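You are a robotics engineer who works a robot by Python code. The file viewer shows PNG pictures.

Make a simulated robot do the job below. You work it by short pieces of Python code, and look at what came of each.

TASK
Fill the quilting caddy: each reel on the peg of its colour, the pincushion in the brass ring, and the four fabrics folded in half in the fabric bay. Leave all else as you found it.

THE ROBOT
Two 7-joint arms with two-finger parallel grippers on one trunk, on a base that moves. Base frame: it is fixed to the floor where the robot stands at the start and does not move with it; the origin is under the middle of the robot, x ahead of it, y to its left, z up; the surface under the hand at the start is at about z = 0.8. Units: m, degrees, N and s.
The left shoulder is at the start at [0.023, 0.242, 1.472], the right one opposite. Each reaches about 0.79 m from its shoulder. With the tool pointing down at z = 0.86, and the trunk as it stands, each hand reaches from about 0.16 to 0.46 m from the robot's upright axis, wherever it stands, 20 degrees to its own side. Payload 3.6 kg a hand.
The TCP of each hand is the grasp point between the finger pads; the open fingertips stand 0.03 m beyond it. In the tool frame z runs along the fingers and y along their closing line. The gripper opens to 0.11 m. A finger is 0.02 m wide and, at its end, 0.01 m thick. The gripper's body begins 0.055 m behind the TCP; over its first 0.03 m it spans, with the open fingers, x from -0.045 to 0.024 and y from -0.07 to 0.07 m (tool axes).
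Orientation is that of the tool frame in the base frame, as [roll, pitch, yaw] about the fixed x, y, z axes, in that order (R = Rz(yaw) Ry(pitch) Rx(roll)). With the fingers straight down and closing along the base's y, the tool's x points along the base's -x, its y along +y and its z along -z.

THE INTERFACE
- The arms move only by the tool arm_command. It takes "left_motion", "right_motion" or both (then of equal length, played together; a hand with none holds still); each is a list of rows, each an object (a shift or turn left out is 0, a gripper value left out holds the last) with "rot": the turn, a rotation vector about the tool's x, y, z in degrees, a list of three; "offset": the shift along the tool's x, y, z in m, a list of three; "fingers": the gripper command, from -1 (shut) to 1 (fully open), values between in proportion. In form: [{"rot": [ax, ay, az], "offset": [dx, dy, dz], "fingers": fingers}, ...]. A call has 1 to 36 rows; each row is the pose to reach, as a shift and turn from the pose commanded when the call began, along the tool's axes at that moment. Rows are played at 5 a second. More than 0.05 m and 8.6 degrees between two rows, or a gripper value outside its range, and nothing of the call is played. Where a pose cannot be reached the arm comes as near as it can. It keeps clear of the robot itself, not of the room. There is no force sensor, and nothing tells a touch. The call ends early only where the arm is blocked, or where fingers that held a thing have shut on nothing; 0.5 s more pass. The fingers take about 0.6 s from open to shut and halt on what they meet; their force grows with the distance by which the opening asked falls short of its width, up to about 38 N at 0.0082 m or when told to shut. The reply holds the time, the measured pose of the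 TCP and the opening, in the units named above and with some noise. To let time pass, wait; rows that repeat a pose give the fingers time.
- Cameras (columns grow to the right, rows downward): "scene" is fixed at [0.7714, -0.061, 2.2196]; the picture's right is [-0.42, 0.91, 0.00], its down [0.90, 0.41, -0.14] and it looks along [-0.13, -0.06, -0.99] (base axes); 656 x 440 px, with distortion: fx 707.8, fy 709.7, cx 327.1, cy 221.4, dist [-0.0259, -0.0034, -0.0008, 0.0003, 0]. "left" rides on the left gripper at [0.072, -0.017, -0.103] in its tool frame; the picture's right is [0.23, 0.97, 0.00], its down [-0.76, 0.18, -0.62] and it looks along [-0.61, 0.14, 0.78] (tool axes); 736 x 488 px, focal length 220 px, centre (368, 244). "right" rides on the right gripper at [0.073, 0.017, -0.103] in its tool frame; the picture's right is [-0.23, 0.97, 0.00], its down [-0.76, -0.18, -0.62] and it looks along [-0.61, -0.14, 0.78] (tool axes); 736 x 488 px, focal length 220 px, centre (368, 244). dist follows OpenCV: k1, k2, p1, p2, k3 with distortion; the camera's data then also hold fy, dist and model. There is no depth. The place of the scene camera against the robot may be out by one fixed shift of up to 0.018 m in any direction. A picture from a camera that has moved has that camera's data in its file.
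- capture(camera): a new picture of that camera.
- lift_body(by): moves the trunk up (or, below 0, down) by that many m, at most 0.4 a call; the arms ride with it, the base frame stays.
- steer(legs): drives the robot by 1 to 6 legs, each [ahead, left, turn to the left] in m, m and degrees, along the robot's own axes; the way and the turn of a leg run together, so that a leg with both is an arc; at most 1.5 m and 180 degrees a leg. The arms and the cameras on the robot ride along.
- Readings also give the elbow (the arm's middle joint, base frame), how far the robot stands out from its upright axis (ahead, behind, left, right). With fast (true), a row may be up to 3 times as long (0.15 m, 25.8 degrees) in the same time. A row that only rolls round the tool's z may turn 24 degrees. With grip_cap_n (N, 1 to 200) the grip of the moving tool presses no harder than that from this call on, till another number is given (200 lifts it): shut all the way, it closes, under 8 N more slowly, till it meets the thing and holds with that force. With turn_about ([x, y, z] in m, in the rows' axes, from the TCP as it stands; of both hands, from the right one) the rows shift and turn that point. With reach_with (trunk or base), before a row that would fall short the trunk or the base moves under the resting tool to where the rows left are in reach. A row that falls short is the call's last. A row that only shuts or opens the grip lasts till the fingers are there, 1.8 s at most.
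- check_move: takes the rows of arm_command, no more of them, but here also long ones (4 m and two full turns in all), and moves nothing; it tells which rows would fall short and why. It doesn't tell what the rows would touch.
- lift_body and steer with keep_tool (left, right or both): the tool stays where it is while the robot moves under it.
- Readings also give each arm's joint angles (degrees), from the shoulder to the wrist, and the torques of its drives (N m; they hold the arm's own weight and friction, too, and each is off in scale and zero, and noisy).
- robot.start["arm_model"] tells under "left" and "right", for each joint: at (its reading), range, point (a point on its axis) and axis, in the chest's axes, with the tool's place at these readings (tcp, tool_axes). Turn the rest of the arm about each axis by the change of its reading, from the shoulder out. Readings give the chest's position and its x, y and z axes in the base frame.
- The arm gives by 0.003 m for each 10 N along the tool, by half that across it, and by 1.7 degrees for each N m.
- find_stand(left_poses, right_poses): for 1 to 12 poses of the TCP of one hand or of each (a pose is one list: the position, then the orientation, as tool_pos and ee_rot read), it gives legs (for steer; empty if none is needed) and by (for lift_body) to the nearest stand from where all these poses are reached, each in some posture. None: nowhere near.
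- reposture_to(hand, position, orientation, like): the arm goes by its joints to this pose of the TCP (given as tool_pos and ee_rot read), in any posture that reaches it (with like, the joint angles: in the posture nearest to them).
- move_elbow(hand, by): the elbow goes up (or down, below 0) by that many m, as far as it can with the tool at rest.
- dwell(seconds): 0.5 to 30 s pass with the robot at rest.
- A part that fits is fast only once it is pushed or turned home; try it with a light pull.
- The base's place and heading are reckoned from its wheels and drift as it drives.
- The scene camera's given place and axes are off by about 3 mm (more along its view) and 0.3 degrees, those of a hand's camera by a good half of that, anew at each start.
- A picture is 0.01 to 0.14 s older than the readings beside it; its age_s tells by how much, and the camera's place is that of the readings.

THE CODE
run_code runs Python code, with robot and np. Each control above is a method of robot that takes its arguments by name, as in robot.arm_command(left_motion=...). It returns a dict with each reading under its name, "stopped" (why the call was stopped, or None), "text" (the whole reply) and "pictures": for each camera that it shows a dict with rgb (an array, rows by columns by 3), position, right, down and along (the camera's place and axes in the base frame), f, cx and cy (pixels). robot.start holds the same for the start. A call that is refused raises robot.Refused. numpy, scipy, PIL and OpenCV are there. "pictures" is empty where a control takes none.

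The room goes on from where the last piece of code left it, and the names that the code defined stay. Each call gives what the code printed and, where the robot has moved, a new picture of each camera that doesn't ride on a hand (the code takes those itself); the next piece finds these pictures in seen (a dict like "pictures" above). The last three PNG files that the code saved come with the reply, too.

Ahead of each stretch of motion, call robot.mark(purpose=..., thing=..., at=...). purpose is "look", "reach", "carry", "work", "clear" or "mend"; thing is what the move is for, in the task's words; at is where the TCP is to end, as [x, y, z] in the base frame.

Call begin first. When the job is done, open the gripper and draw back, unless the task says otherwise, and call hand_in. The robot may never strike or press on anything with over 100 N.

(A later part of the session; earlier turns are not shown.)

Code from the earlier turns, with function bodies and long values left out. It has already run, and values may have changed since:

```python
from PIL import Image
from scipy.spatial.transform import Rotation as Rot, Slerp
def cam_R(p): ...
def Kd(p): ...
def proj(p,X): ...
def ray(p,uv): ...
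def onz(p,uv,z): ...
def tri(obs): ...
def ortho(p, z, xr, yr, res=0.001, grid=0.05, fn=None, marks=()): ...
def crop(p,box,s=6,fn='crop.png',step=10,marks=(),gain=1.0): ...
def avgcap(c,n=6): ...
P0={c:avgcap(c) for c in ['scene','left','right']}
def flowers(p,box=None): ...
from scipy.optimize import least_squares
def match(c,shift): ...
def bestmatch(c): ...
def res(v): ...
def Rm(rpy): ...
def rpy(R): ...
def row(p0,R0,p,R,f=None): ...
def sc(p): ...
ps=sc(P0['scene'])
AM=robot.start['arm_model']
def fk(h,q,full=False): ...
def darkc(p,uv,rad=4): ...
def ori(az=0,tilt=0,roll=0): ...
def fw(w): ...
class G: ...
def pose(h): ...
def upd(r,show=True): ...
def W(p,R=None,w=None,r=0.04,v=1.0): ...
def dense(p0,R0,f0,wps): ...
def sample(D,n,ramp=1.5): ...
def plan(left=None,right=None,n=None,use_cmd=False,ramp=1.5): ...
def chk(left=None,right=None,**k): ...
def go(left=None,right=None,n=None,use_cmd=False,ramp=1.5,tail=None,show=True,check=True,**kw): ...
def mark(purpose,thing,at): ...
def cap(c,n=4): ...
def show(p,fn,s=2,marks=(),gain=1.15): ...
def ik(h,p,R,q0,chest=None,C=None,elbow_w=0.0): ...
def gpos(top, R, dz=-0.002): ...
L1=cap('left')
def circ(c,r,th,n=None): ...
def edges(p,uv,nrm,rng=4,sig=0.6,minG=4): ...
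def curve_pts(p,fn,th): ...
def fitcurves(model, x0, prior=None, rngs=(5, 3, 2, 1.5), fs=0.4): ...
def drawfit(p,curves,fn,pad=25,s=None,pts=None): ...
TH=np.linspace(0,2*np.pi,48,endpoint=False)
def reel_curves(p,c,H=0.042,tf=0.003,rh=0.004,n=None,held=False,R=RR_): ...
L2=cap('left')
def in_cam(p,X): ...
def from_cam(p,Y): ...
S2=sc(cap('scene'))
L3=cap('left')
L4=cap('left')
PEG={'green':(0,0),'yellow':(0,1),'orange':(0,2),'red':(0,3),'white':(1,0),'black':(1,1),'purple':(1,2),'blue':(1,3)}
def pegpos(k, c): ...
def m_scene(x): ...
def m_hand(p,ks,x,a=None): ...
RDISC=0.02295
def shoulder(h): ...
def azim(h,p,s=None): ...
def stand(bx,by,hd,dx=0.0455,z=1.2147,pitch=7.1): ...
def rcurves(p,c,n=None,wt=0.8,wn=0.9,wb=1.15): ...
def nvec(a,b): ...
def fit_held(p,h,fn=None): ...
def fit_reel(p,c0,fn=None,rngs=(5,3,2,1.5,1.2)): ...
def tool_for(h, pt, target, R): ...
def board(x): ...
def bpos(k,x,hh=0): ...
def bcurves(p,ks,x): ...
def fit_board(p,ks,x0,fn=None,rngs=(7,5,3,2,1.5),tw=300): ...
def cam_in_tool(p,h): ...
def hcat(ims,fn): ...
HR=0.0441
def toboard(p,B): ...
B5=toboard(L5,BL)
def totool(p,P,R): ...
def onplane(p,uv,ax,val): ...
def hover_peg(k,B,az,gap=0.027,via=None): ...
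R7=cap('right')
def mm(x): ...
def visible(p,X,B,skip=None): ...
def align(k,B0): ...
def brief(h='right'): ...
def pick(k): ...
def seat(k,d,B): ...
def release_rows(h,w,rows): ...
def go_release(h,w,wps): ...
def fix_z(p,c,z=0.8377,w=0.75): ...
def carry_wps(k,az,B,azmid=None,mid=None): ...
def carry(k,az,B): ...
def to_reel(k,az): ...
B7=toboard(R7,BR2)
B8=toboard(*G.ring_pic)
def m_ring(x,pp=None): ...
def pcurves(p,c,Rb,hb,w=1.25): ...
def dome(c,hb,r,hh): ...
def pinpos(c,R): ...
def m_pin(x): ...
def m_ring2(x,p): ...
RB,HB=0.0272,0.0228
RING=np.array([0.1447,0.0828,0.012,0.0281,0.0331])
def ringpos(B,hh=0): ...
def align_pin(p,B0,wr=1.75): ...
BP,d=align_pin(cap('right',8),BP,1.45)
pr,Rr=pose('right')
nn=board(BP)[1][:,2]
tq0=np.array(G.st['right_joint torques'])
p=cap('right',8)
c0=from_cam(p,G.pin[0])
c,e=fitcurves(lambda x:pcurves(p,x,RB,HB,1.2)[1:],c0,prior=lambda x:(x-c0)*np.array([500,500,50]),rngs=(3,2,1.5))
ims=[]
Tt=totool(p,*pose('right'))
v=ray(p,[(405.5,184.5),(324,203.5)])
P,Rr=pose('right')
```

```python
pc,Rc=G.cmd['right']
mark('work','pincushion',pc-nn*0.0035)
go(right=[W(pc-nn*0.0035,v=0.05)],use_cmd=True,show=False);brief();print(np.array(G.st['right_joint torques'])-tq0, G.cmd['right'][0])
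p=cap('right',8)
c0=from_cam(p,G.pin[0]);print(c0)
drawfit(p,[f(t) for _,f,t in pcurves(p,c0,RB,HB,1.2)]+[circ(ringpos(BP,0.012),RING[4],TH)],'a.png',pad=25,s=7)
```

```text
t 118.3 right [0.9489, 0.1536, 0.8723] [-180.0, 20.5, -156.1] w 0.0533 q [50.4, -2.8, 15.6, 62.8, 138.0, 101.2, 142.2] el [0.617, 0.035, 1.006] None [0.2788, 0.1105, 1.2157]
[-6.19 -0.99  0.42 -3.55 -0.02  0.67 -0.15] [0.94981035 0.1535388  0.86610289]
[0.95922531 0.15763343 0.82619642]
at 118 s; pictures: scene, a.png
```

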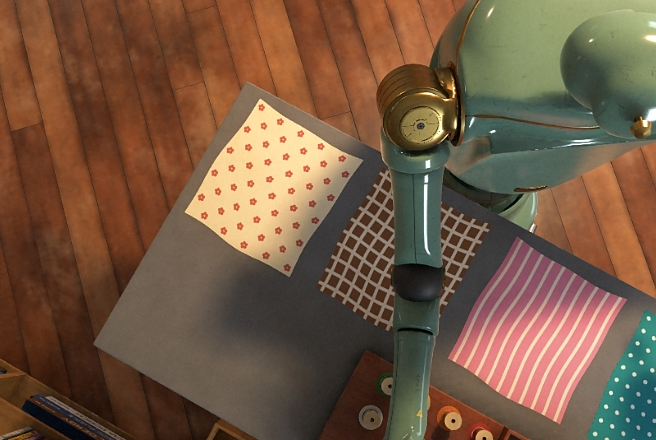

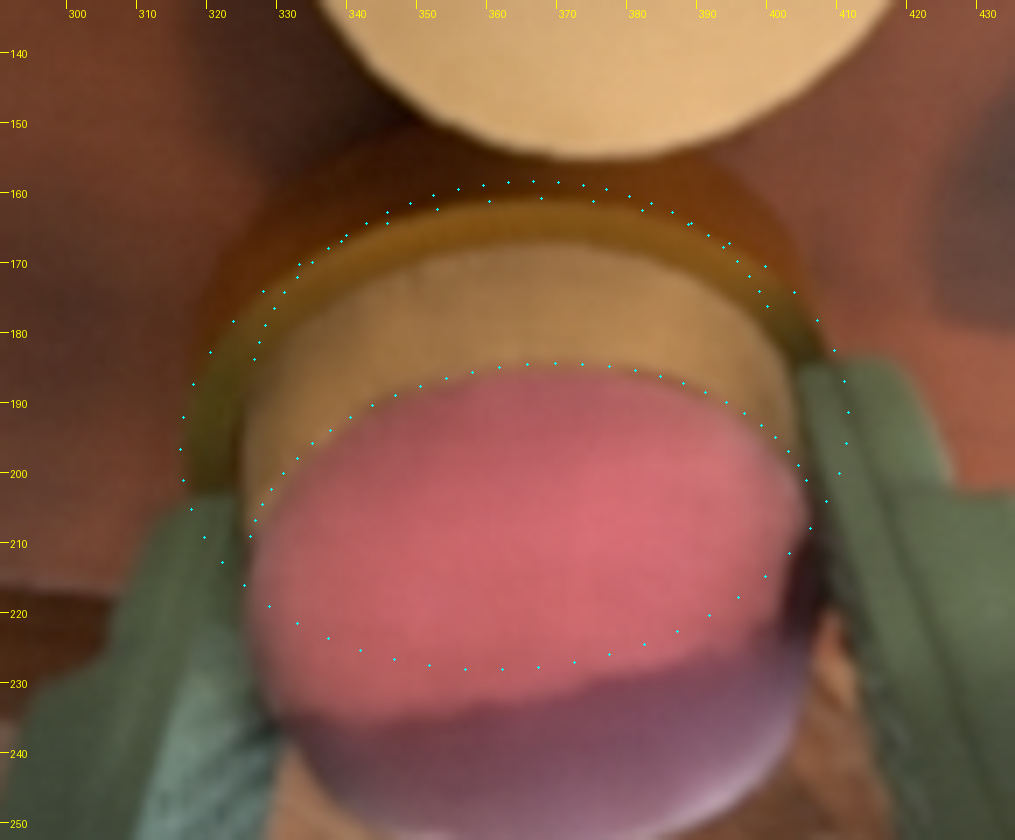

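```python
pc,Rc=G.cmd['right']
up=pc+[-0.012,-0.005,0.07]
mark('clear','pincushion',up)
out,ends=plan(right=[W(up)],use_cmd=True)
base=pc+[0,0,0.0065]
G.cmd['right']=(base,Rc);G.f['right']=fw(0.066)
Xs,Rs,Fq=sample(dense(base,Rc,fw(0.066),[W(base+[0,0,0.03],r=0.02),W(up)]),4)
rows=[row(pc,Rc,base,Rc,-1),row(pc,Rc,base,Rc,fw(0.066)),row(pc,Rc,base,Rc,fw(0.066))]+[row(pc,Rc,a,b,c) for a,b,c in zip(Xs,Rs,Fq)]
upd(robot.arm_command(right_motion=rows),False);G.cmd['right']=(up,Rc);brief()
p=cap('right',8)
B=BP.copy();B0=BP.copy()
for rngs in [(3,2),(1.5,1.2)]:
    vis={j:TH[visible(p,circ(bpos(j,B),RDISC,TH),B)] for j in PEG};vis={j:v for j,v in vis.items() if len(v)>=6}
    def mdl(x):
        R=board(x)[1];c=ringpos(x,0.012);dd=p['position']-c;a=np.arctan2(dd[1],dd[0])
        return [(p,(lambda t,j=j:circ(bpos(j,x),RDISC,t,R[:,2])),th) for j,th in vis.items()]+[(p,lambda t:circ(c,RING[4],t),a+np.linspace(-1.3,1.3,30))]
    B,e=fitcurves(mdl,B,prior=lambda x:(x-B0)*np.array([20,20,20,1000,2000,2000]),rngs=rngs)
c0=ringpos(B)
c,e=fitcurves(lambda x:pcurves(p,x,RB,HB,1.2)[1:],c0,prior=lambda x:(x-c0)*np.array([2000,2000,10]),rngs=(3,2,1.5));print('foot over ring floor mm',((c-c0)*1000).round(2))
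drawfit(p,[f(t) for _,f,t in pcurves(p,c0,RB,HB,1.2)[1:]]+[circ(ringpos(B,0.012),RING[4],TH)],'a.png',pad=25,s=7)
show(p,'b.png')
```

```text
t 120.3 right [0.9365, 0.1485, 0.9365] [179.9, 20.1, -156.1] w 0.0662 q [51.0, -0.5, 10.0, 74.4, 132.2, 120.6, 134.8] el [0.6249, 0.0279, 1.008] None [0.2803, 0.1106, 1.2147]
foot over ring floor mm [0.01 0.59 2.36]
at 120 s; pictures: scene, a.png, b.png
```

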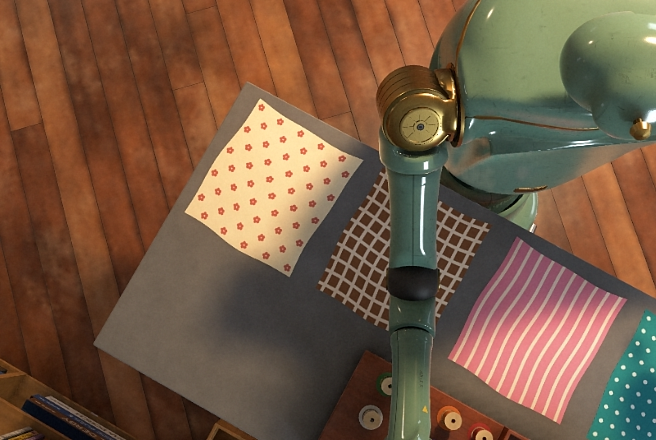

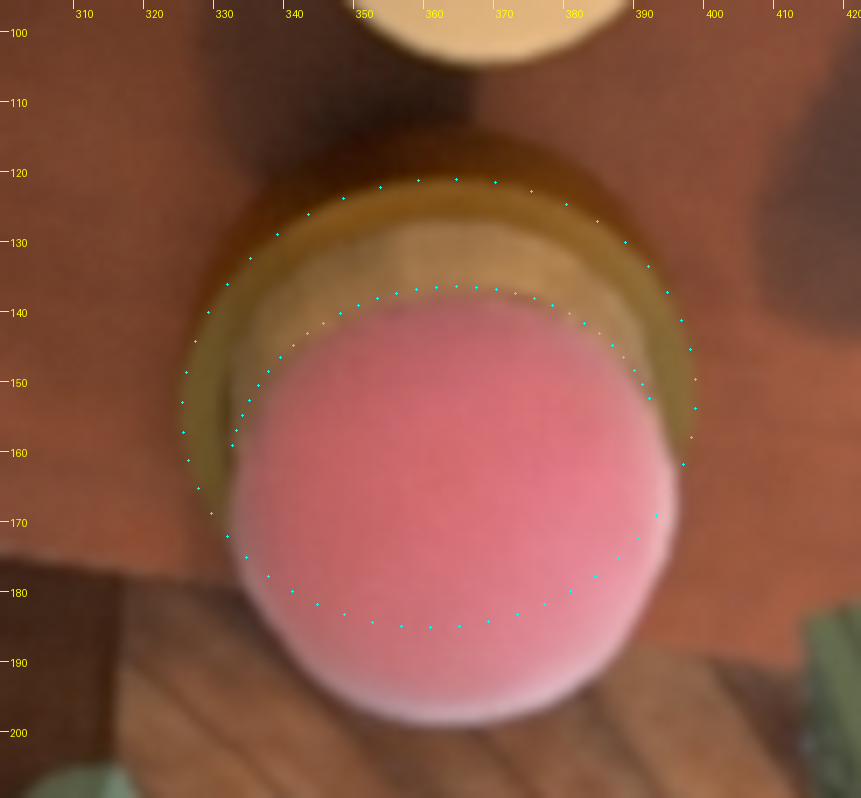

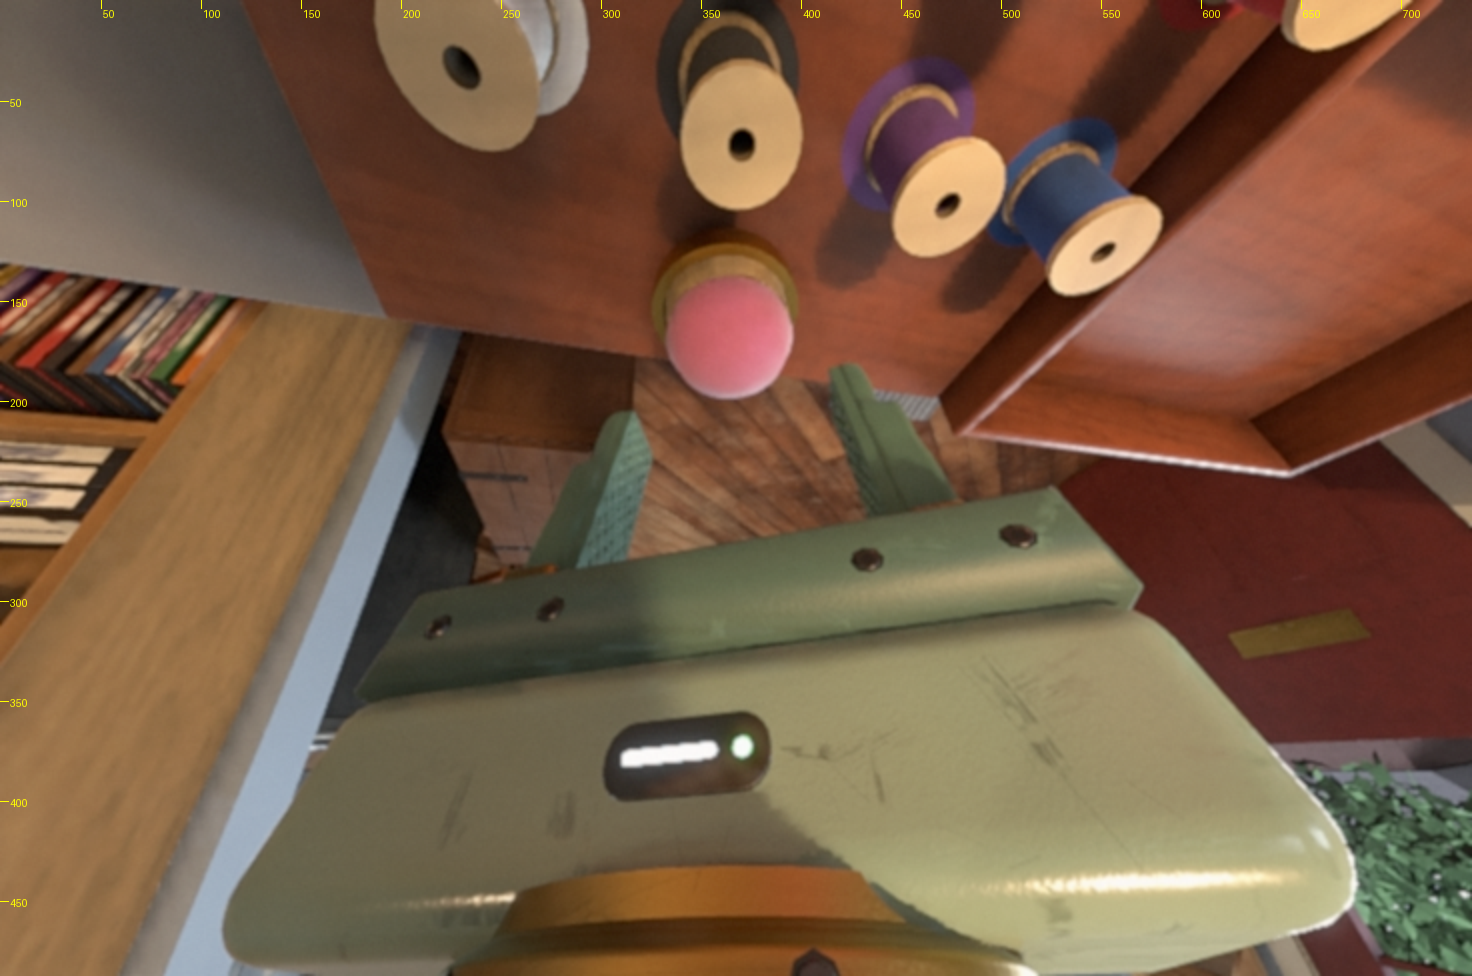

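```python
pr,Rr=pose('right');tq1=np.array(G.st['right_joint torques'])
apex=ringpos(B,0.0022+0.045)
tc=apex-Rr@np.array([0.008,0,0.0305])
print(tc)
mark('work','pincushion',tc-[0,0,0.002])
go(right=[W(tc+[0,0,0.012],w=0.0,v=0.5,r=0.005),W(tc+[0,0,0.003],v=0.12,r=0),W(tc-[0,0,0.013],v=0.08)],show=False,grip_cap_n=200);brief();print(np.array(G.st['right_joint torques'])-tq1,G.cmd['right'][0])
p=cap('right',8)
def ringfit(p,B0):
    B0=np.array(B0);B=B0.copy()
    for rngs in [(3,2),(1.5,1.2)]:
        vis={j:TH[visible(p,circ(bpos(j,B),RDISC,TH),B)] for j in PEG};vis={j:v for j,v in vis.items() if len(v)>=6}
        def mdl(x):
            R=board(x)[1];c=ringpos(x,0.012);dd=p['position']-c;a=np.arctan2(dd[1],dd[0])
            return [(p,(lambda t,j=j:circ(bpos(j,x),RDISC,t,R[:,2])),th) for j,th in vis.items()]+[(p,lambda t:circ(c,RING[4],t),a+np.linspace(-1.3,1.3,30))]
        B,e=fitcurves(mdl,B,prior=lambda x:(x-B0)*np.array([20,20,20,1000,2000,2000]),rngs=rngs)
    c0=ringpos(B)
    c,e=fitcurves(lambda x:pcurves(p,x,RB,HB,1.2)[1:],c0,prior=lambda x:(x-c0)*np.array([2000,2000,10]),rngs=(3,2,1.5));print('ring floor',c0.round(4),'foot over ring floor mm',((c-c0)*1000).round(2))
    drawfit(p,[f(t) for _,f,t in pcurves(p,c0,RB,HB,1.2)[1:]]+[circ(ringpos(B,0.012),RING[4],TH)],'a.png',pad=35,s=7)
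    return B
B2=ringfit(p,B)
```

```text
[0.95616499 0.15595402 0.90248422]
t 122.3 right [0.9565, 0.1562, 0.9086] [-179.9, 21.5, -156.0] w 0.0 q [53.4, -1.5, 13.6, 63.8, 137.0, 106.1, 140.7] el [0.629, 0.0359, 1.018] None [0.2762, 0.1102, 1.2151]
[-19.42  -1.94   1.97 -11.29  -0.38   1.17   0.06] [0.95616499 0.15595402 0.88948422]
ring floor [0.9592 0.1568 0.8246] foot over ring floor mm [-0.03  0.04  1.49]
at 122 s; pictures: scene, a.png
```

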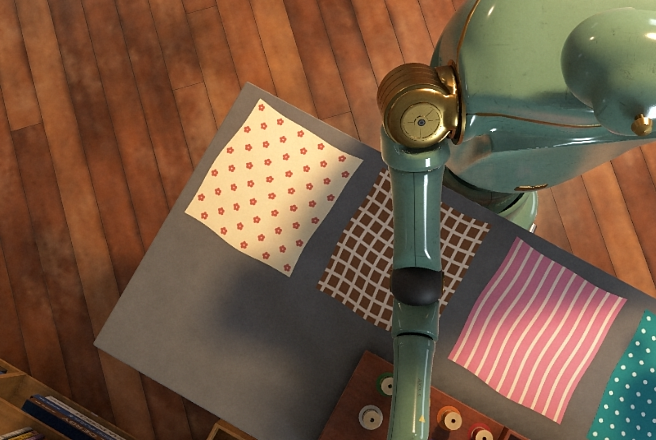

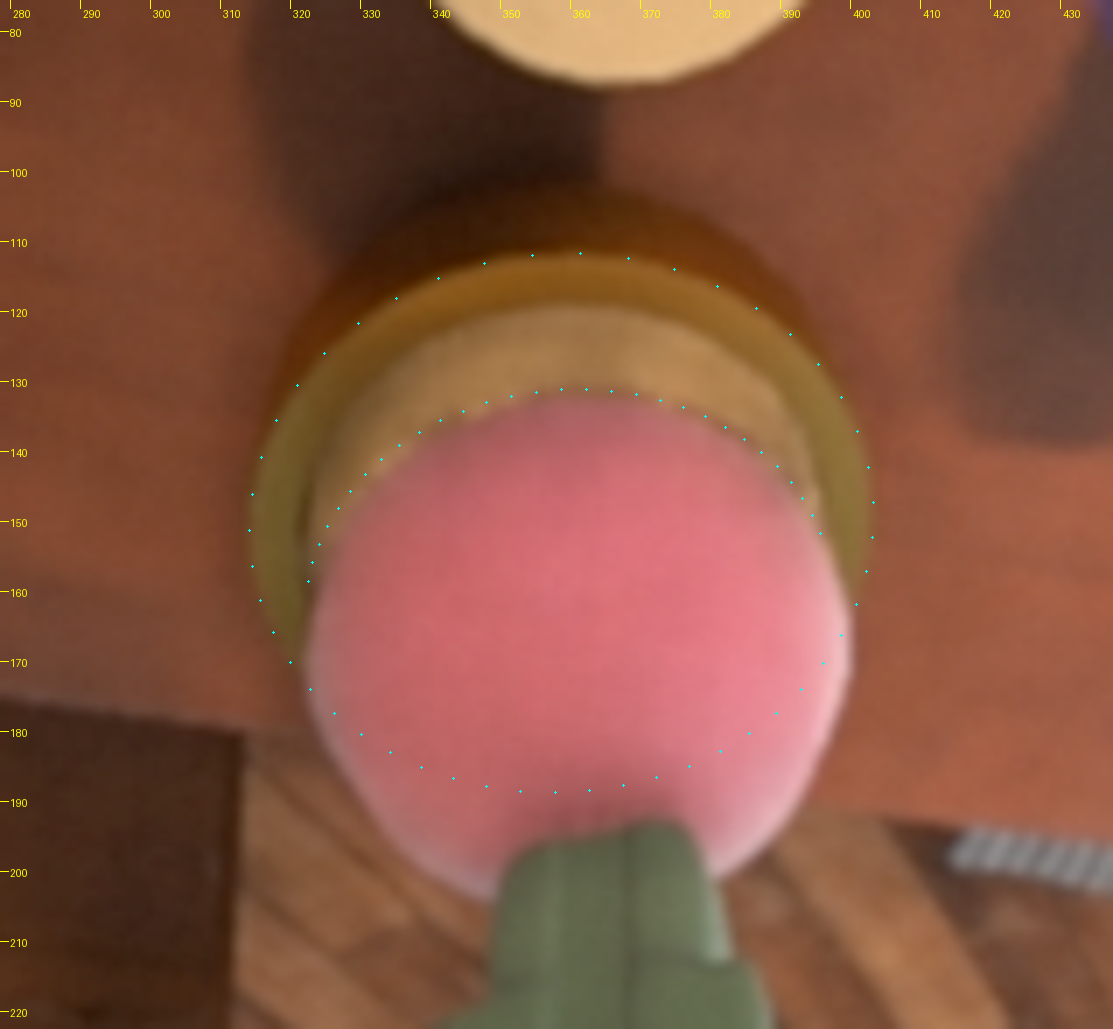

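```python
mark('clear','pincushion',[0.9365,0.1485,0.9365])
go(right=[W([0.952,0.154,0.92],r=0.01),W([0.9365,0.1485,0.9365],w=0.045)],use_cmd=True,show=False);brief()
p=cap('right',8);B2=ringfit(p,B)
for k in ['black','purple','blue']:
    c0=bpos(k,B2,HR);x,e=fitcurves(lambda x:rcurves(p,x,None,1.3,1.2,1.2)[:3],c0,rngs=(3,2,1.5));print(k,((x-c0)*1000).round(1))
ortho(S2,0.801,(0.38,0.80),(-0.48,0.62),0.0008,fn='b.png')
```

```text
t 123.5 right [0.937, 0.1481, 0.9367] [-179.8, 20.2, -155.9] w 0.0446 q [50.9, 0.2, 9.0, 74.3, 133.1, 120.5, 135.5] el [0.6259, 0.025, 1.008] None [0.2799, 0.1106, 1.2146]
ring floor [0.9588 0.1573 0.8238] foot over ring floor mm [-0.01  0.5   2.51]
black [-0.7  0.3  1.4]
purple [-0.5  0.1  1.2]
blue [-0.2 -2.8  2.4]
at 124 s; pictures: scene, a.png, b.png
```

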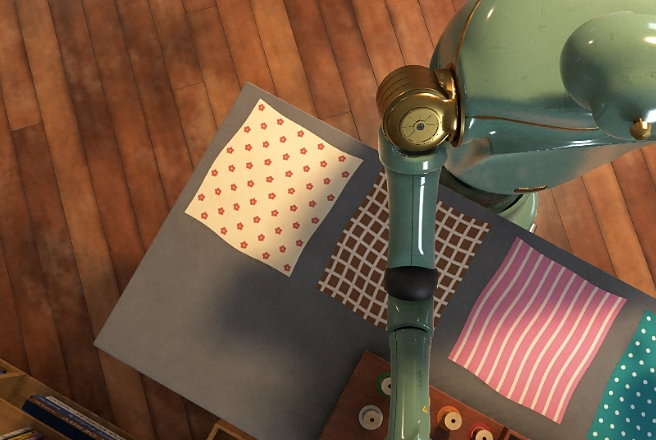

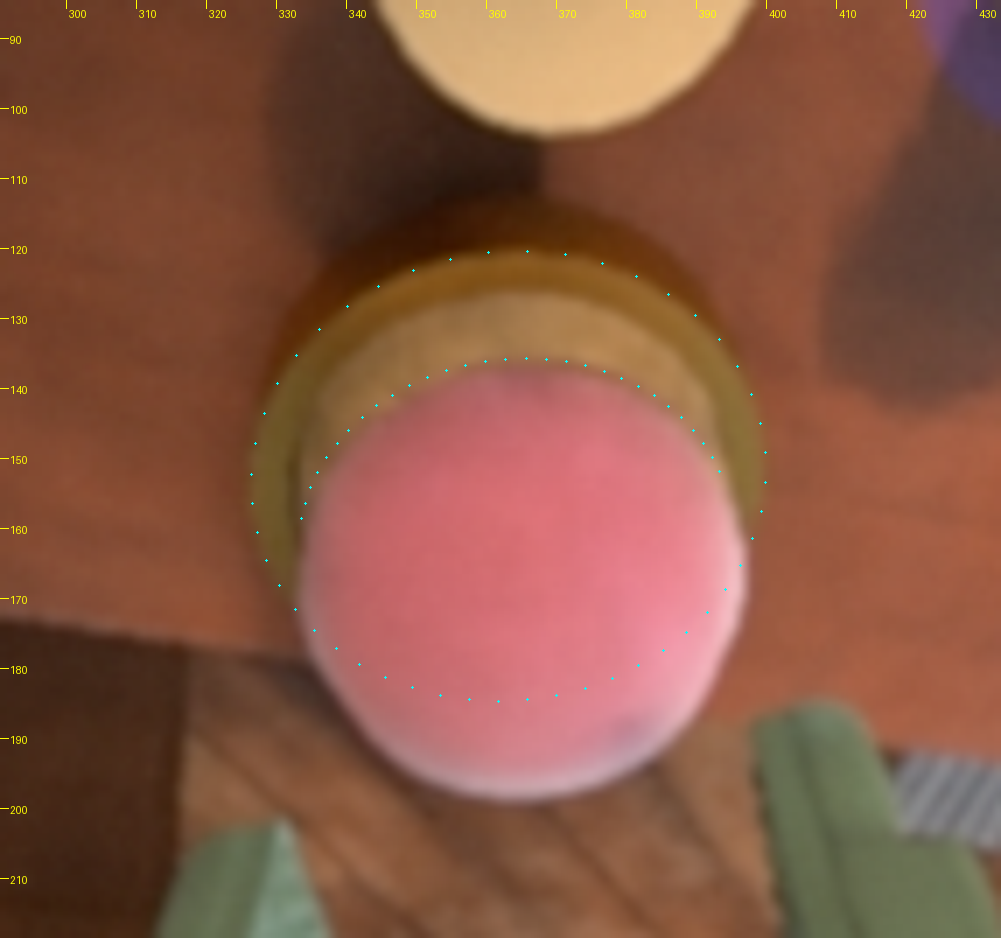

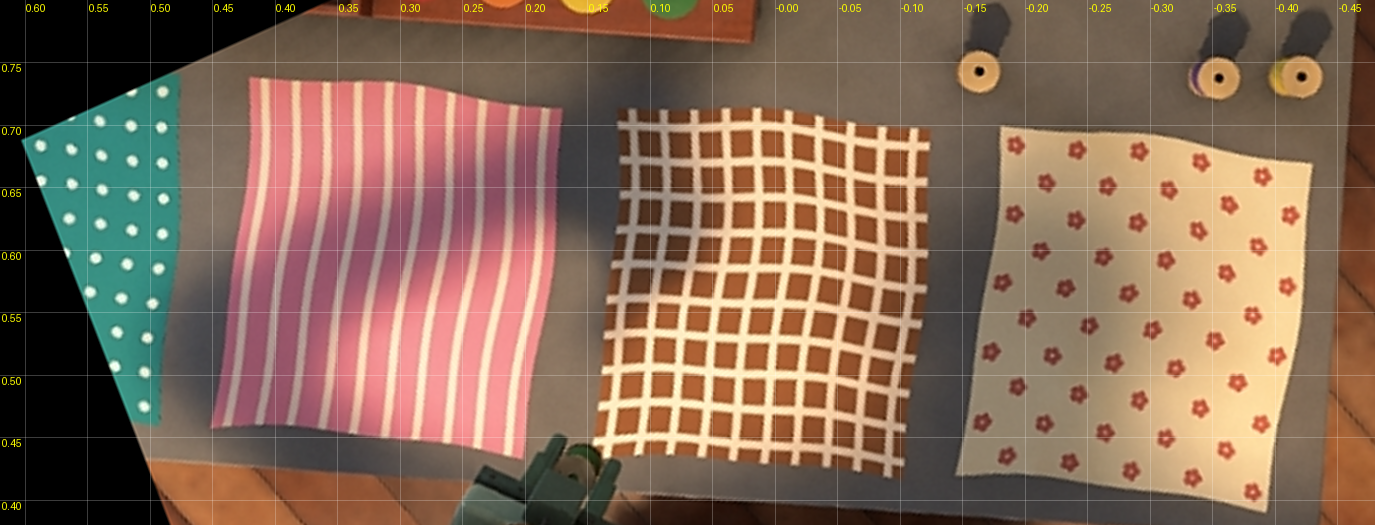

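```python
print('left leg foot',onz(L1,[(556,32),(567,11),(582,16)],0).round(3).tolist(),onz(L2,[(572,29),(587,9),(598,13)],0).round(3).tolist(),onz(P0['left'],[(486,165),(492,160)],0).round(3).tolist())
crop(L1,(540,0,736,170),4,'a.png',gain=1.2)
def omap(p,z,xr,yr,res=0.001):
    im=ortho(p,z,xr,yr,res,grid=0)
    return im,(lambda r,c:np.array([xr[1]-np.asarray(r)*res,yr[1]-np.asarray(c)*res]).T)
ims=[]
for q in (L3,L4,R7):
    ortho(q,0.801 if q is not R7 else 0.795,(0.40,0.82),(0.42,0.80),0.001,fn='t.png');ims.append(Image.open('t.png').copy())
hcat(ims,'b.png')
def outline(p,corners,z=0.801,rng=5):
    # four wavy edges: straight line + sine terms, fitted to the picture
    C=np.array(corners,float)
    def edge(x,i):
        Cc=x[:8].reshape(4,2);a,b=Cc[i],Cc[(i+1)%4];d=b-a;n=np.array([-d[1],d[0]])/np.linalg.norm(d);w=x[8+4*i:12+4*i]
        return lambda t:np.c_[a+np.outer(t,d)+np.outer(sum(w[k]*np.sin((k+1)*np.pi*t) for k in range(4)),n),np.full(len(t),z)]
    T=np.linspace(0.02,0.98,60)
    x0=np.r_[C.ravel(),np.zeros(16)]
    x,e=fitcurves(lambda x:[(p,edge(x,i),T) for i in range(4)],x0,prior=lambda x:(x-x0)*30,rngs=(rng,4,3,2,1.5),fs=0.8)
    return [edge(x,i) for i in range(4)],e
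CL={'pink':[(0.738,0.421),(0.714,0.170),(0.433,0.202),(0.458,0.451)],'brown':[(0.713,0.126),(0.697,-0.125),(0.418,-0.102),(0.434,0.147)],'floral':[(0.698,-0.181),(0.669,-0.430),(0.390,-0.394),(0.421,-0.145)]}
OUT={};Sn=sc(cap('scene'))
for k in CL:
    OUT[k],e=outline(ps if k!='pink' else S2,CL[k]);print(k,round(e,2),'corners',[f(np.array([0.]))[0,:2].round(4).tolist() for f in OUT[k]],'mid right',OUT[k][1](np.array([.5]))[0].round(4),'mid left',OUT[k][3](np.array([.5]))[0].round(4))
drawfit(S2,[f(np.linspace(0,1,25)) for k in OUT for f in OUT[k]],'c.png',s=3,pad=8)
```

```text
left leg foot [[0.53, 0.702, 0.0], [0.484, 0.7, 0.0], [0.491, 0.751, 0.0]] [[0.524, 0.698, 0.0], [0.483, 0.705, 0.0], [0.488, 0.74, -0.0]] [[0.518, 0.701, 0.0], [0.488, 0.717, 0.0]]
pink 0.06 corners [[0.739, 0.4211], [0.7136, 0.17], [0.432, 0.2015], [0.4576, 0.4523]] mid right [0.5722 0.18   0.801 ] mid left [0.5978 0.4323 0.801 ]
brown 0.09 corners [[0.7034, 0.1262], [0.687, -0.113], [0.4161, -0.1008], [0.432, 0.1489]] mid right [ 0.5514 -0.1093  0.801 ] mid left [0.5674 0.1341 0.801 ]
floral 0.05 corners [[0.6999, -0.1793], [0.6699, -0.4298], [0.3892, -0.3933], [0.419, -0.1434]] mid right [ 0.5288 -0.4173  0.801 ] mid left [ 0.5589 -0.1658  0.801 ]
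at 124 s; pictures: t.png, b.png, c.png
```

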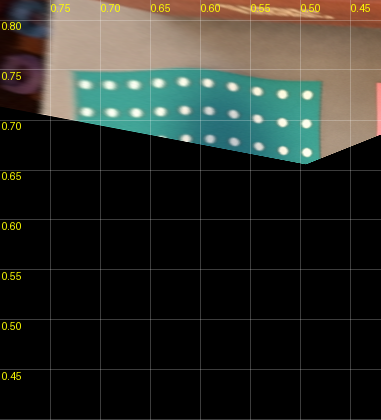

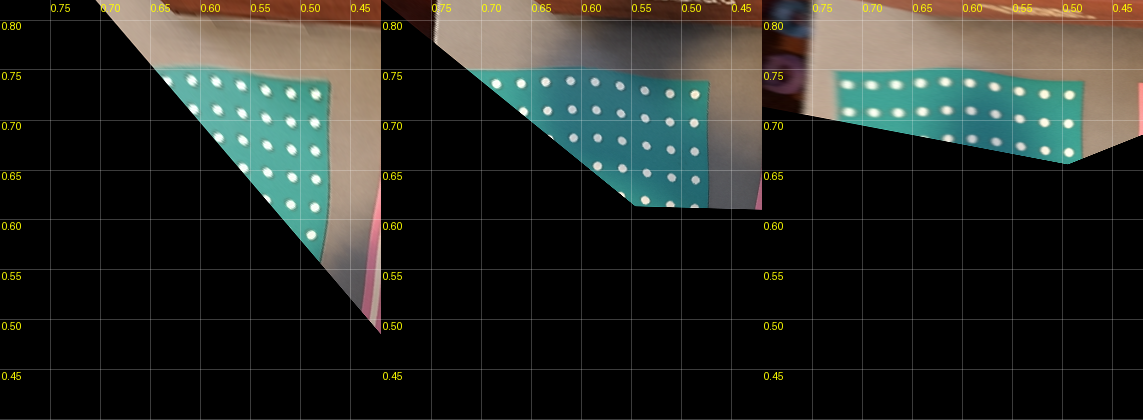

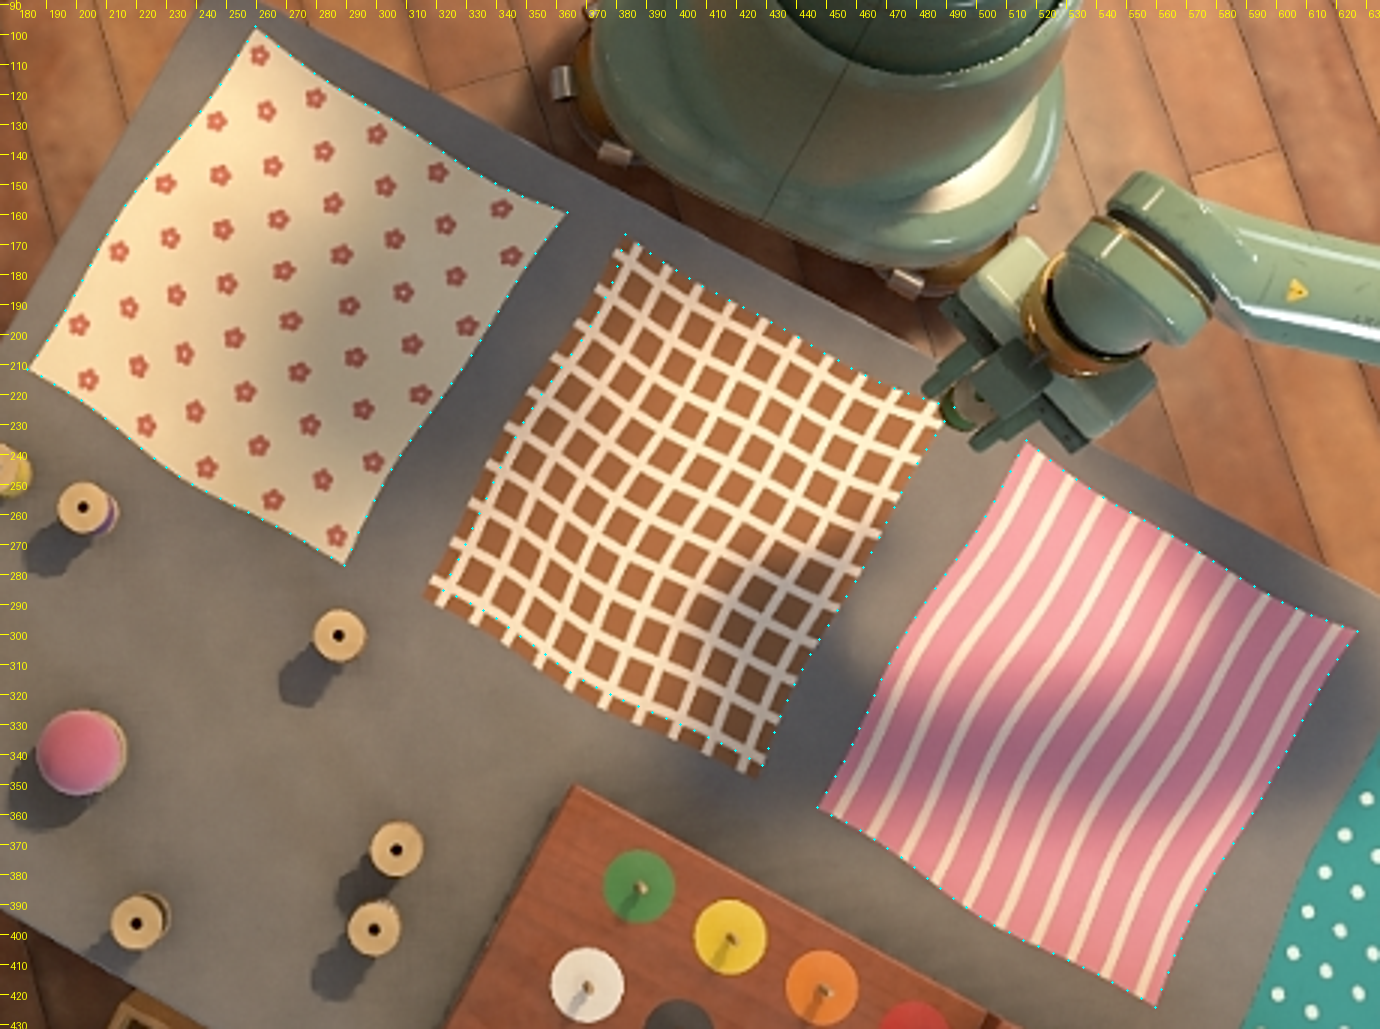

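```python
fp=onz(ps,[(358,112),(360,122),(376,143),(384,144),(473,186),(481,188),(503,186),(512,179),(372,100),(395,150),(428,164),(470,178),(490,178),(520,158),(528,125)],0.07)[:,:2]+[0.0037,0.0025]
print(np.c_[fp,np.linalg.norm(fp,axis=1)].round(3))
def Rz(a): return Rot.from_euler('z',a,degrees=True).as_matrix()
def Ry(a): return Rot.from_euler('y',a,degrees=True).as_matrix()
def pairpose(c,yaw,tilt,sep):
    A=Rz(yaw)@Ry(-tilt);c=np.array(c,float);ey=Rz(yaw)[:,1]
    return {'left':(c+ey*sep/2,A@ori(-90)),'right':(c-ey*sep/2,A@ori(90))}
BAYC=np.array([0.908,0.469]);BAYYAW=-3.8
def bay(u,v=0): return BAYC+Rz(BAYYAW)[:2,:2]@[u,v]
STAND=(0.262,0.43,3.0)
def to_cur(P,R,stand_):
    bx,by,hd=G.st['robot x, y, heading']
    A=Rz(hd-stand_[2]);return A@(P-[stand_[0],stand_[1],0])+[bx,by,0],A@R
def dry(seq,stand_):
    out={}
    for h in ['left','right']:
        p0,R0=pose(h);out[h+'_motion']=[row(p0,R0,*to_cur(*s[h],stand_)) for s in seq]
    print(robot.check_move(**out)['text'])
pk=np.array([0.585,0.306])
seq=[pairpose([*pk,0.92],-5.8,0,0.215),pairpose([*pk,0.83],-5.8,0,0.215),pairpose([0.65,0.33,0.98],-5,10,0.215),pairpose([0.76,0.45,1.03],-4,20,0.215),pairpose([*bay(0.075),1.02],-3.8,28,0.215),pairpose([*bay(0.075),0.96],-3.8,28,0.215),pairpose([*bay(-0.055),0.84],-3.8,18,0.215)]
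ch,C=stand(*STAND)
for h,q in (('left',[60,30,-70,100,80,-90,-10]),('right',[20,30,30,110,130,130,50])):
    for s in seq:
        q,e1,e2,el=ik(h,*s[h],q,ch,C);print(h,q,e1,e2,el)
dry(seq,STAND)
```

```text
[[ 0.118 -0.256  0.282]
 [ 0.145 -0.237  0.278]
 [ 0.186 -0.164  0.248]
 [ 0.178 -0.14   0.227]
 [ 0.185  0.164  0.247]
 [ 0.18   0.189  0.261]
 [ 0.146  0.248  0.288]
 [ 0.114  0.265  0.288]
 [ 0.065 -0.232  0.241]
 [ 0.181 -0.102  0.208]
 [ 0.179  0.01   0.179]
 [ 0.165  0.145  0.22 ]
 [ 0.139  0.202  0.245]
 [ 0.042  0.262  0.266]
 [-0.067  0.245  0.254]]
left [  80.9    7.4  -94.4  108.6  107.4 -108.2   37.8] 0.0 0.0 [0.613 0.702 1.123]
left [  69.7    7.   -98.7  100.2   92.3 -101.    29.3] 0.0 0.0 [0.589 0.699 1.065]
left [  90.1   12.4  -91.5  109.7  107.3 -108.6   34.4] 0.0 0.0 [0.62  0.729 1.174]
left [  90.8   31.2  -83.   106.9  100.9 -106.    11.3] 0.0 0.0 [0.587 0.826 1.185]
left [ 92.6   1.5 -81.7  29.3  91.2 -75.4 -45.7] 0.0 0.0 [0.627 0.67  1.192]
left [ 87.5  -2.5 -82.9  20.6  88.9 -66.8 -52.3] 0.0 0.0 [0.623 0.648 1.165]
left [ 76.9  19.6 -92.8  67.4  81.8 -72.5 -21. ] 0.0 0.0 [0.594 0.767 1.106]
right [ 17.6  44.9 -25.  141.  161.  161.   83.4] 0.0015 0.2 [ 0.418 -0.016  0.992]
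right [  2.7  34.8 -20.9 130.8 158.1 140.3  83.6] 0.0 0.0 [0.355 0.023 0.949]
right [ 37.4  43.3 -34.4 137.5 161.  161.   86.8] 0.0087 1.4 [ 0.491 -0.002  1.019]
right [ 63.5  21.6 -50.8 112.8 153.1 160.9  87.6] 0.0 0.0 [0.603 0.112 1.063]
right [ 74.5  -3.6 -29.8  46.9 161.  102.9  88.1] 0.0 0.0 [0.634 0.241 1.117]
right [ 69.5  -5.  -27.6  43.1 161.   93.1  91.8] 0.0 0.0 [0.623 0.248 1.092]
right [ 45.7   2.9 -36.5  72.5 158.  108.2  95.3] 0.0 0.0 [0.552 0.205 0.983]
every row is in reach
at 124 s; pictures: scene
```

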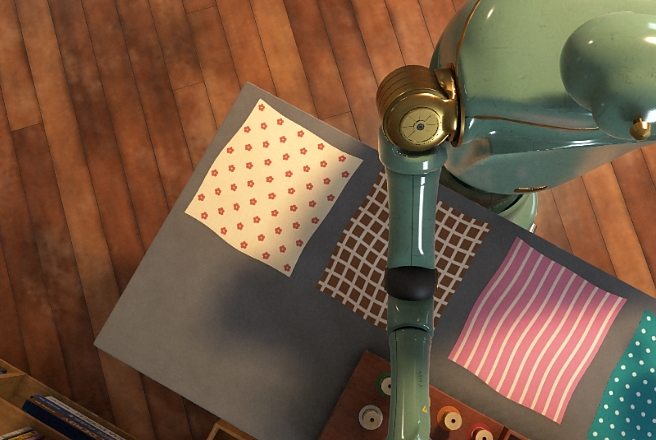

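```python
def ik_el(h,p,R,q0,ez,chest,C):
    pc=C.T@(np.array(p)-chest);Rc=C.T@R;lo,hi=np.array(AM[h]['range']).T
    def f(q):
        a,b,pts,_=fk(h,q,True);return np.r_[(a-pc)*100,Rot.from_matrix(Rc.T@b).as_rotvec()*30,((C@pts[3]+chest)[2]-ez)*3]
    s=least_squares(f,np.clip(q0,lo+3.1,hi-3.1),bounds=(lo+3,hi-3));e=f(s.x)
    return s.x.round(0),round(np.linalg.norm(e[:3])/100,4),round(np.degrees(np.linalg.norm(e[3:6])/30),1),(C@fk(h,s.x,True)[2][3]+chest).round(3)
STAND=(0.262,0.455,-1.5);ch,C=stand(*STAND)
for q0 in ([50,50,50,120,130,110,50],[50,50,50,120,-90,-100,-30],[50,50,50,120,-90,100,-30]):
    print('start',q0)
    for ez in (1.05,1.15):
        q=q0
        for s in seq:
            q,e1,e2,el=ik_el('right',*s['right'],q,ez,ch,C);print('  ',ez,q,e1,e2,el)
print(AM['left']['range'],G.st['left_joint angles'])
```

```text
start [50, 50, 50, 120, 130, 110, 50]
   1.05 [ 21.  44. -26. 137. 161. 161.  77.] 0.0018 0.3 [0.395 0.003 0.991]
   1.05 [  7.  35. -23. 127. 161. 139.  80.] 0.0 0.0 [0.343 0.039 0.952]
   1.05 [ 39.  41. -34. 134. 161. 161.  80.] 0.0064 1.1 [0.467 0.015 1.018]
   1.05 [ 62.  18. -48. 110. 150. 161.  81.] 0.0 0.0 [0.578 0.128 1.054]
   1.05 [ 76. -15.  -6.  38. 142.  97.  79.] 0.0002 0.0 [0.613 0.29  1.13 ]
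   1.05 [ 72. -15.  -7.  33. 146.  86.  84.] 0.0001 0.0 [0.607 0.288 1.112]
   1.05 [ 48.   1. -38.  69. 161. 105.  94.] 0.0 0.0 [0.542 0.218 0.991]
   1.15 [ 21.  44. -26. 137. 161. 161.  77.] 0.0018 0.3 [0.395 0.003 0.991]
   1.15 [  7.  35. -23. 127. 161. 139.  80.] 0.0001 0.0 [0.343 0.039 0.952]
   1.15 [ 39.  41. -34. 134. 161. 161.  80.] 0.0064 1.1 [0.467 0.015 1.018]
   1.15 [ 65.  20. -52. 110. 161. 153.  91.] 0.0001 0.0 [0.582 0.117 1.068]
   1.15 [ 78.  -9. -26.  38. 161.  97.  86.] 0.0 0.0 [0.619 0.265 1.135]
   1.15 [ 73. -10. -23.  33. 161.  86.  90.] 0.0001 0.0 [0.612 0.272 1.115]
   1.15 [ 48.   1. -38.  69. 161. 105.  94.] 0.0001 0.0 [0.542 0.219 0.991]
start [50, 50, 50, 120, -90, -100, -30]
   1.05 [  76.   58.  -43.  141. -161. -161.   78.] 0.2174 18.9 [ 0.493 -0.046  1.166]
   1.05 [  70.   58.  -42.  141. -161. -161.   78.] 0.2902 24.2 [ 0.488 -0.046  1.149]
   1.05 [  90.   52.  -47.  141. -161. -161.   83.] 0.2209 17.7 [ 0.524 -0.027  1.208]
   1.05 [ 106.  -16. -144.    5. -161. -130.  -21.] 0.1332 30.4 [0.619 0.305 1.235]
   1.05 [  96.   -1. -144.    5. -161.  -78.  -78.] 0.0387 33.3 [0.632 0.227 1.185]
   1.05 [  87.   -1. -144.    5. -161.  -60.  -95.] 0.0474 32.8 [0.624 0.224 1.134]
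   1.05 [  75.   -1. -144.    5. -161.  -65.  -91.] 0.0776 33.7 [0.601 0.229 1.073]
   1.15 [  76.   58.  -43.  141. -161. -161.   78.] 0.2174 18.8 [ 0.493 -0.046  1.166]
   1.15 [  70.   58.  -42.  141. -161. -161.   78.] 0.2902 24.2 [ 0.488 -0.046  1.149]
   1.15 [  91.   52.  -47.  141. -161. -161.   83.] 0.2209 17.7 [ 0.524 -0.027  1.208]
   1.15 [ 106.  -16. -144.    5. -161. -130.  -21.] 0.1332 30.4 [0.619 0.305 1.235]
   1.15 [  96.   -1. -144.    5. -161.  -78.  -78.] 0.0387 33.3 [0.632 0.227 1.185]
   1.15 [  87.   -1. -144.    5. -161.  -60.  -95.] 0.0474 32.9 [0.624 0.224 1.134]
   1.15 [  75.   -1. -144.    5. -161.  -65.  -91.] 0.0775 33.7 [0.601 0.229 1.073]
start [50, 50, 50, 120, -90, 100, -30]
   1.05 [  39.   59.  -50.  137. -161.  125.  116.] 0.0 0.0 [ 0.426 -0.047  1.07 ]
   1.05 [  38.   58.  -65.  127. -161.  103.  126.] 0.0 0.0 [ 0.42  -0.043  1.06 ]
   1.05 [  60.   53.  -57.  134. -161.  128.  117.] 0.0 0.0 [ 0.487 -0.029  1.1  ]
   1.05 [  83.   29.  -74.  110. -161.  122.  125.] 0.0 0.0 [0.597 0.078 1.15 ]
   1.05 [  86.   -0.  -63.   38. -161.   89.  101.] 0.0001 0.0 [0.63  0.231 1.166]
   1.05 [  81.   -2.  -63.   33. -161.   80.  104.] 0.0001 0.0 [0.624 0.242 1.139]
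   1.05 [  67.   13.  -76.   69. -161.   89.  122.] 0.0 0.0 [0.591 0.161 1.062]
   1.15 [  73.   65.  -88.  137. -143.  101.  136.] 0.0 0.0 [ 0.458 -0.063  1.15 ]
   1.15 [  81.   59. -115.  127. -144.   78.  150.] 0.0 0.0 [ 0.489 -0.045  1.15 ]
   1.15 [  76.   57.  -76.  134. -148.  113.  130.] 0.0 0.0 [ 0.496 -0.041  1.15 ]
   1.15 [  83.   29.  -74.  110. -161.  122.  125.] 0.0 0.0 [0.597 0.078 1.151]
   1.15 [  86.   -0.  -63.   38. -161.   89.  101.] 0.0 0.0 [0.63  0.231 1.166]
   1.15 [  84.   -1.  -74.   33. -149.   77.  107.] 0.0 0.0 [0.626 0.238 1.15 ]
   1.15 [  88.   11. -113.   69. -127.   66.  143.] 0.0 0.0 [0.624 0.168 1.15 ]
[[-66.0, 170.0], [-23.0, 147.0], [-147.0, 147.0], [2.0, 144.0], [-164.0, 164.0], [-164.0, 164.0], [-172.0, 172.0]] [63.7, 73.3, -65.4, 135.2, 90.4, -97.1, 90.2]
at 124 s; pictures: none, as the robot has not moved
```

```python
for q0 in ([70,30,-75,110,90,-105,30],):
    for ez in (1.10,):
        q=q0
        for s in seq:
            q,e1,e2,el=ik_el('right',*s['right'],q,ez,ch,C);print('  ',ez,q,e1,e2,el)
# ready poses, as they are to stand once the robot is at the bay
ready=pairpose([0.60,0.315,0.96],-5.8,0,0.225)
chc=np.array(G.st['chest position']);Cc=np.array(G.st['chest axes']).T
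Pr,Rr_=to_cur(*ready['right'],STAND);Pl,Rl_=to_cur(*ready['left'],STAND);print(Pr,Pl)
qg=ik_el('right',Pr,Rr_,[70,30,-75,110,90,-105,30],1.12,chc,Cc);print(qg)
qs=ik('right',[0.84,0.06,1.03],ori(30,20),G.st['right_joint angles']);print(qs)
for t in np.linspace(0,1,11):
    q=qs[0]*(1-t)+qg[0]*t;a,b,pts,_=fk('right',q,True);print((Cc@a+chc).round(3),(Cc@b)[:,2].round(2),(Cc@pts[3]+chc).round(2))
print(ik('left',Pl,Rl_,G.st['left_joint angles']))
```

```text
1.1 [  50.   62.  -62.  137.  104. -116.   22.] 0.0 0.0 [ 0.438 -0.056  1.1  ]
   1.1 [ 57.  61. -87. 127.  82. -92.  12.] 0.0 0.0 [ 0.451 -0.05   1.1  ]
   1.1 [  60.   53.  -58.  134.  111. -128.   29.] 0.0 0.0 [ 0.487 -0.029  1.1  ]
   1.1 [  72.   25.  -61.  110.  106. -139.   34.] 0.0 0.0 [0.59  0.097 1.1  ]
   1.1 [ 76. -15.  -6.  38.  21. -97. -43.] 0.0001 0.0 [0.613 0.29  1.13 ]
   1.1 [ 72. -15.  -7.  33.  16. -86. -46.] 0.0 0.0 [0.607 0.288 1.112]
   1.1 [ 76.  14. -93.  69.  79. -79.  -3.] 0.0 0.0 [0.608 0.157 1.1  ]
[0.65258039 0.04549561 0.96      ] [0.55429998 0.24789611 0.96      ]
(array([  60.,   61.,  -63.,  137.,  115., -121.,   26.]), np.float64(0.0), np.float64(0.0), array([ 0.675, -0.242,  1.12 ]))
(array([ 42.8,  34.3, -10.6, 112.2, 150.2, 160.1, 132.8]), np.float64(0.0), np.float64(0.0), array([ 0.656, -0.149,  1.018]))
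[0.84 0.06 1.03] [ 0.3   0.17 -0.94] [ 0.66 -0.15  1.02]
[0.907 0.044 1.081] [ 0.73  0.02 -0.69] [ 0.66 -0.16  1.03]
[0.938 0.057 1.165] [ 0.97  0.04 -0.25] [ 0.67 -0.16  1.04]
[0.92  0.099 1.25 ] [0.95 0.22 0.21] [ 0.67 -0.17  1.05]
[0.856 0.159 1.304] [0.69 0.5  0.52] [ 0.67 -0.18  1.06]
[0.764 0.214 1.305] [0.28 0.78 0.56] [ 0.68 -0.19  1.07]
[0.672 0.244 1.253] [-0.14  0.93  0.33] [ 0.68 -0.2   1.08]
[0.605 0.236 1.165] [-0.42  0.9  -0.08] [ 0.68 -0.21  1.09]
[0.579 0.191 1.069] [-0.49  0.69 -0.53] [ 0.68 -0.22  1.1 ]
[0.598 0.121 0.994] [-0.33  0.35 -0.88] [ 0.68 -0.23  1.11]
[0.65  0.047 0.961] [ 0.  0. -1.] [ 0.68 -0.24  1.12]
(array([  77.1,   10. ,  -82.7,  109.9,  115.9, -124.3,   46.3]), np.float64(0.0), np.float64(0.0), array([0.417, 0.5  , 1.109]))
at 124 s; pictures: none, as the robot has not moved
```

```python
def pinches(k,inset=0.017,o=None):
    o=o or OUT[k];a=o[3](np.array([.5]))[0,:2];b=o[1](np.array([.5]))[0,:2]
    u=(a-b)/np.linalg.norm(a-b);return (a+b)/2,np.degrees(np.arctan2(-u[0],u[1])),np.linalg.norm(a-b)-2*inset
def leg_to(x,y,hd):
    bx,by,h0=G.st['robot x, y, heading'];d=Rz(-h0)[:2,:2]@[x-bx,y-by];th=np.radians(hd-h0)
    V=np.eye(2) if abs(th)<1e-4 else np.array([[np.sin(th),np.cos(th)-1],[1-np.cos(th),np.sin(th)]])/th
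    a=np.linalg.solve(V,d);return [float(a[0]),float(a[1]),float(hd-h0)]
c,yaw,sep=pinches('pink');print(c,yaw,sep)
PS=(*(c-Rz(yaw)[:2,0]*0.43),yaw);print(PS,leg_to(*PS))
hov=pairpose([*c,0.905],yaw,0,sep)
Pr,Rr_=to_cur(*hov['right'],PS);Pl,Rl_=to_cur(*hov['left'],PS)
mid=Slerp([0,1],Rot.from_matrix([pose('right')[1],Rr_]))(0.6).as_matrix()
wr=[W([0.77,0.19,0.945],mid,r=0.08),W(Pr,Rr_,0.045)];wl=[W(Pl,Rl_,0.045)]
chk(left=wl,right=wr)
mark('reach','pink striped fabric',hov['right'][0])
go(left=wl,right=wr)
r=upd(robot.steer(legs=[leg_to(*PS)]))
La=cap('left');Ra=cap('right')
show(La,'a.png');show(Ra,'b.png')
```

```text
[0.58499605 0.30611842] -5.796676535680875 0.219573758518724
(np.float64(0.1571948229411943), np.float64(0.34954781392602946), np.float64(-5.796676535680875)) [-0.028410903301839957, 0.27798039856128276, -35.996676535680876]
15 rows: every row is in reach
t 127.0 stopped None base [0.2423, 0.0882, 30.2] chest [0.2803, 0.1104, 1.2154]
  left [0.5596, 0.3991, 0.9045] [179.9, -0.1, 120.1] w 0.0443 q [68.9, 30.4, -77.4, 106.3, 104.6, -115.8, 20.8] el [0.3271, 0.5719, 1.085]
  right [0.6697, 0.2091, 0.9052] [179.9, 0.0, -59.8] w 0.0446 q [44.2, 18.0, -45.1, 106.3, 152.1, 159.8, 74.9] el [0.6291, -0.0551, 0.9839]
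   ["left joints allow a turn about the tool's z of: [200.0, -160.0]", "right joints allow a turn about the tool's z of: [100.0, -250.0]"]
t 129.5 stopped None base [0.1598, 0.3468, -6.0] chest [0.2024, 0.3445, 1.2156]
  left [0.597, 0.416, 0.905] [179.8, 0.0, 84.5] w 0.0443 q [68.9, 30.5, -77.4, 106.5, 104.6, -115.8, 21.0] el [0.5091, 0.692, 1.0849]
  right [0.5762, 0.1974, 0.9051] [179.9, 0.1, -95.6] w 0.0446 q [44.1, 18.0, -45.1, 106.3, 152.0, 159.9, 74.9] el [0.3891, 0.0059, 0.9839]
at 129 s; pictures: scene, a.png, b.png
```

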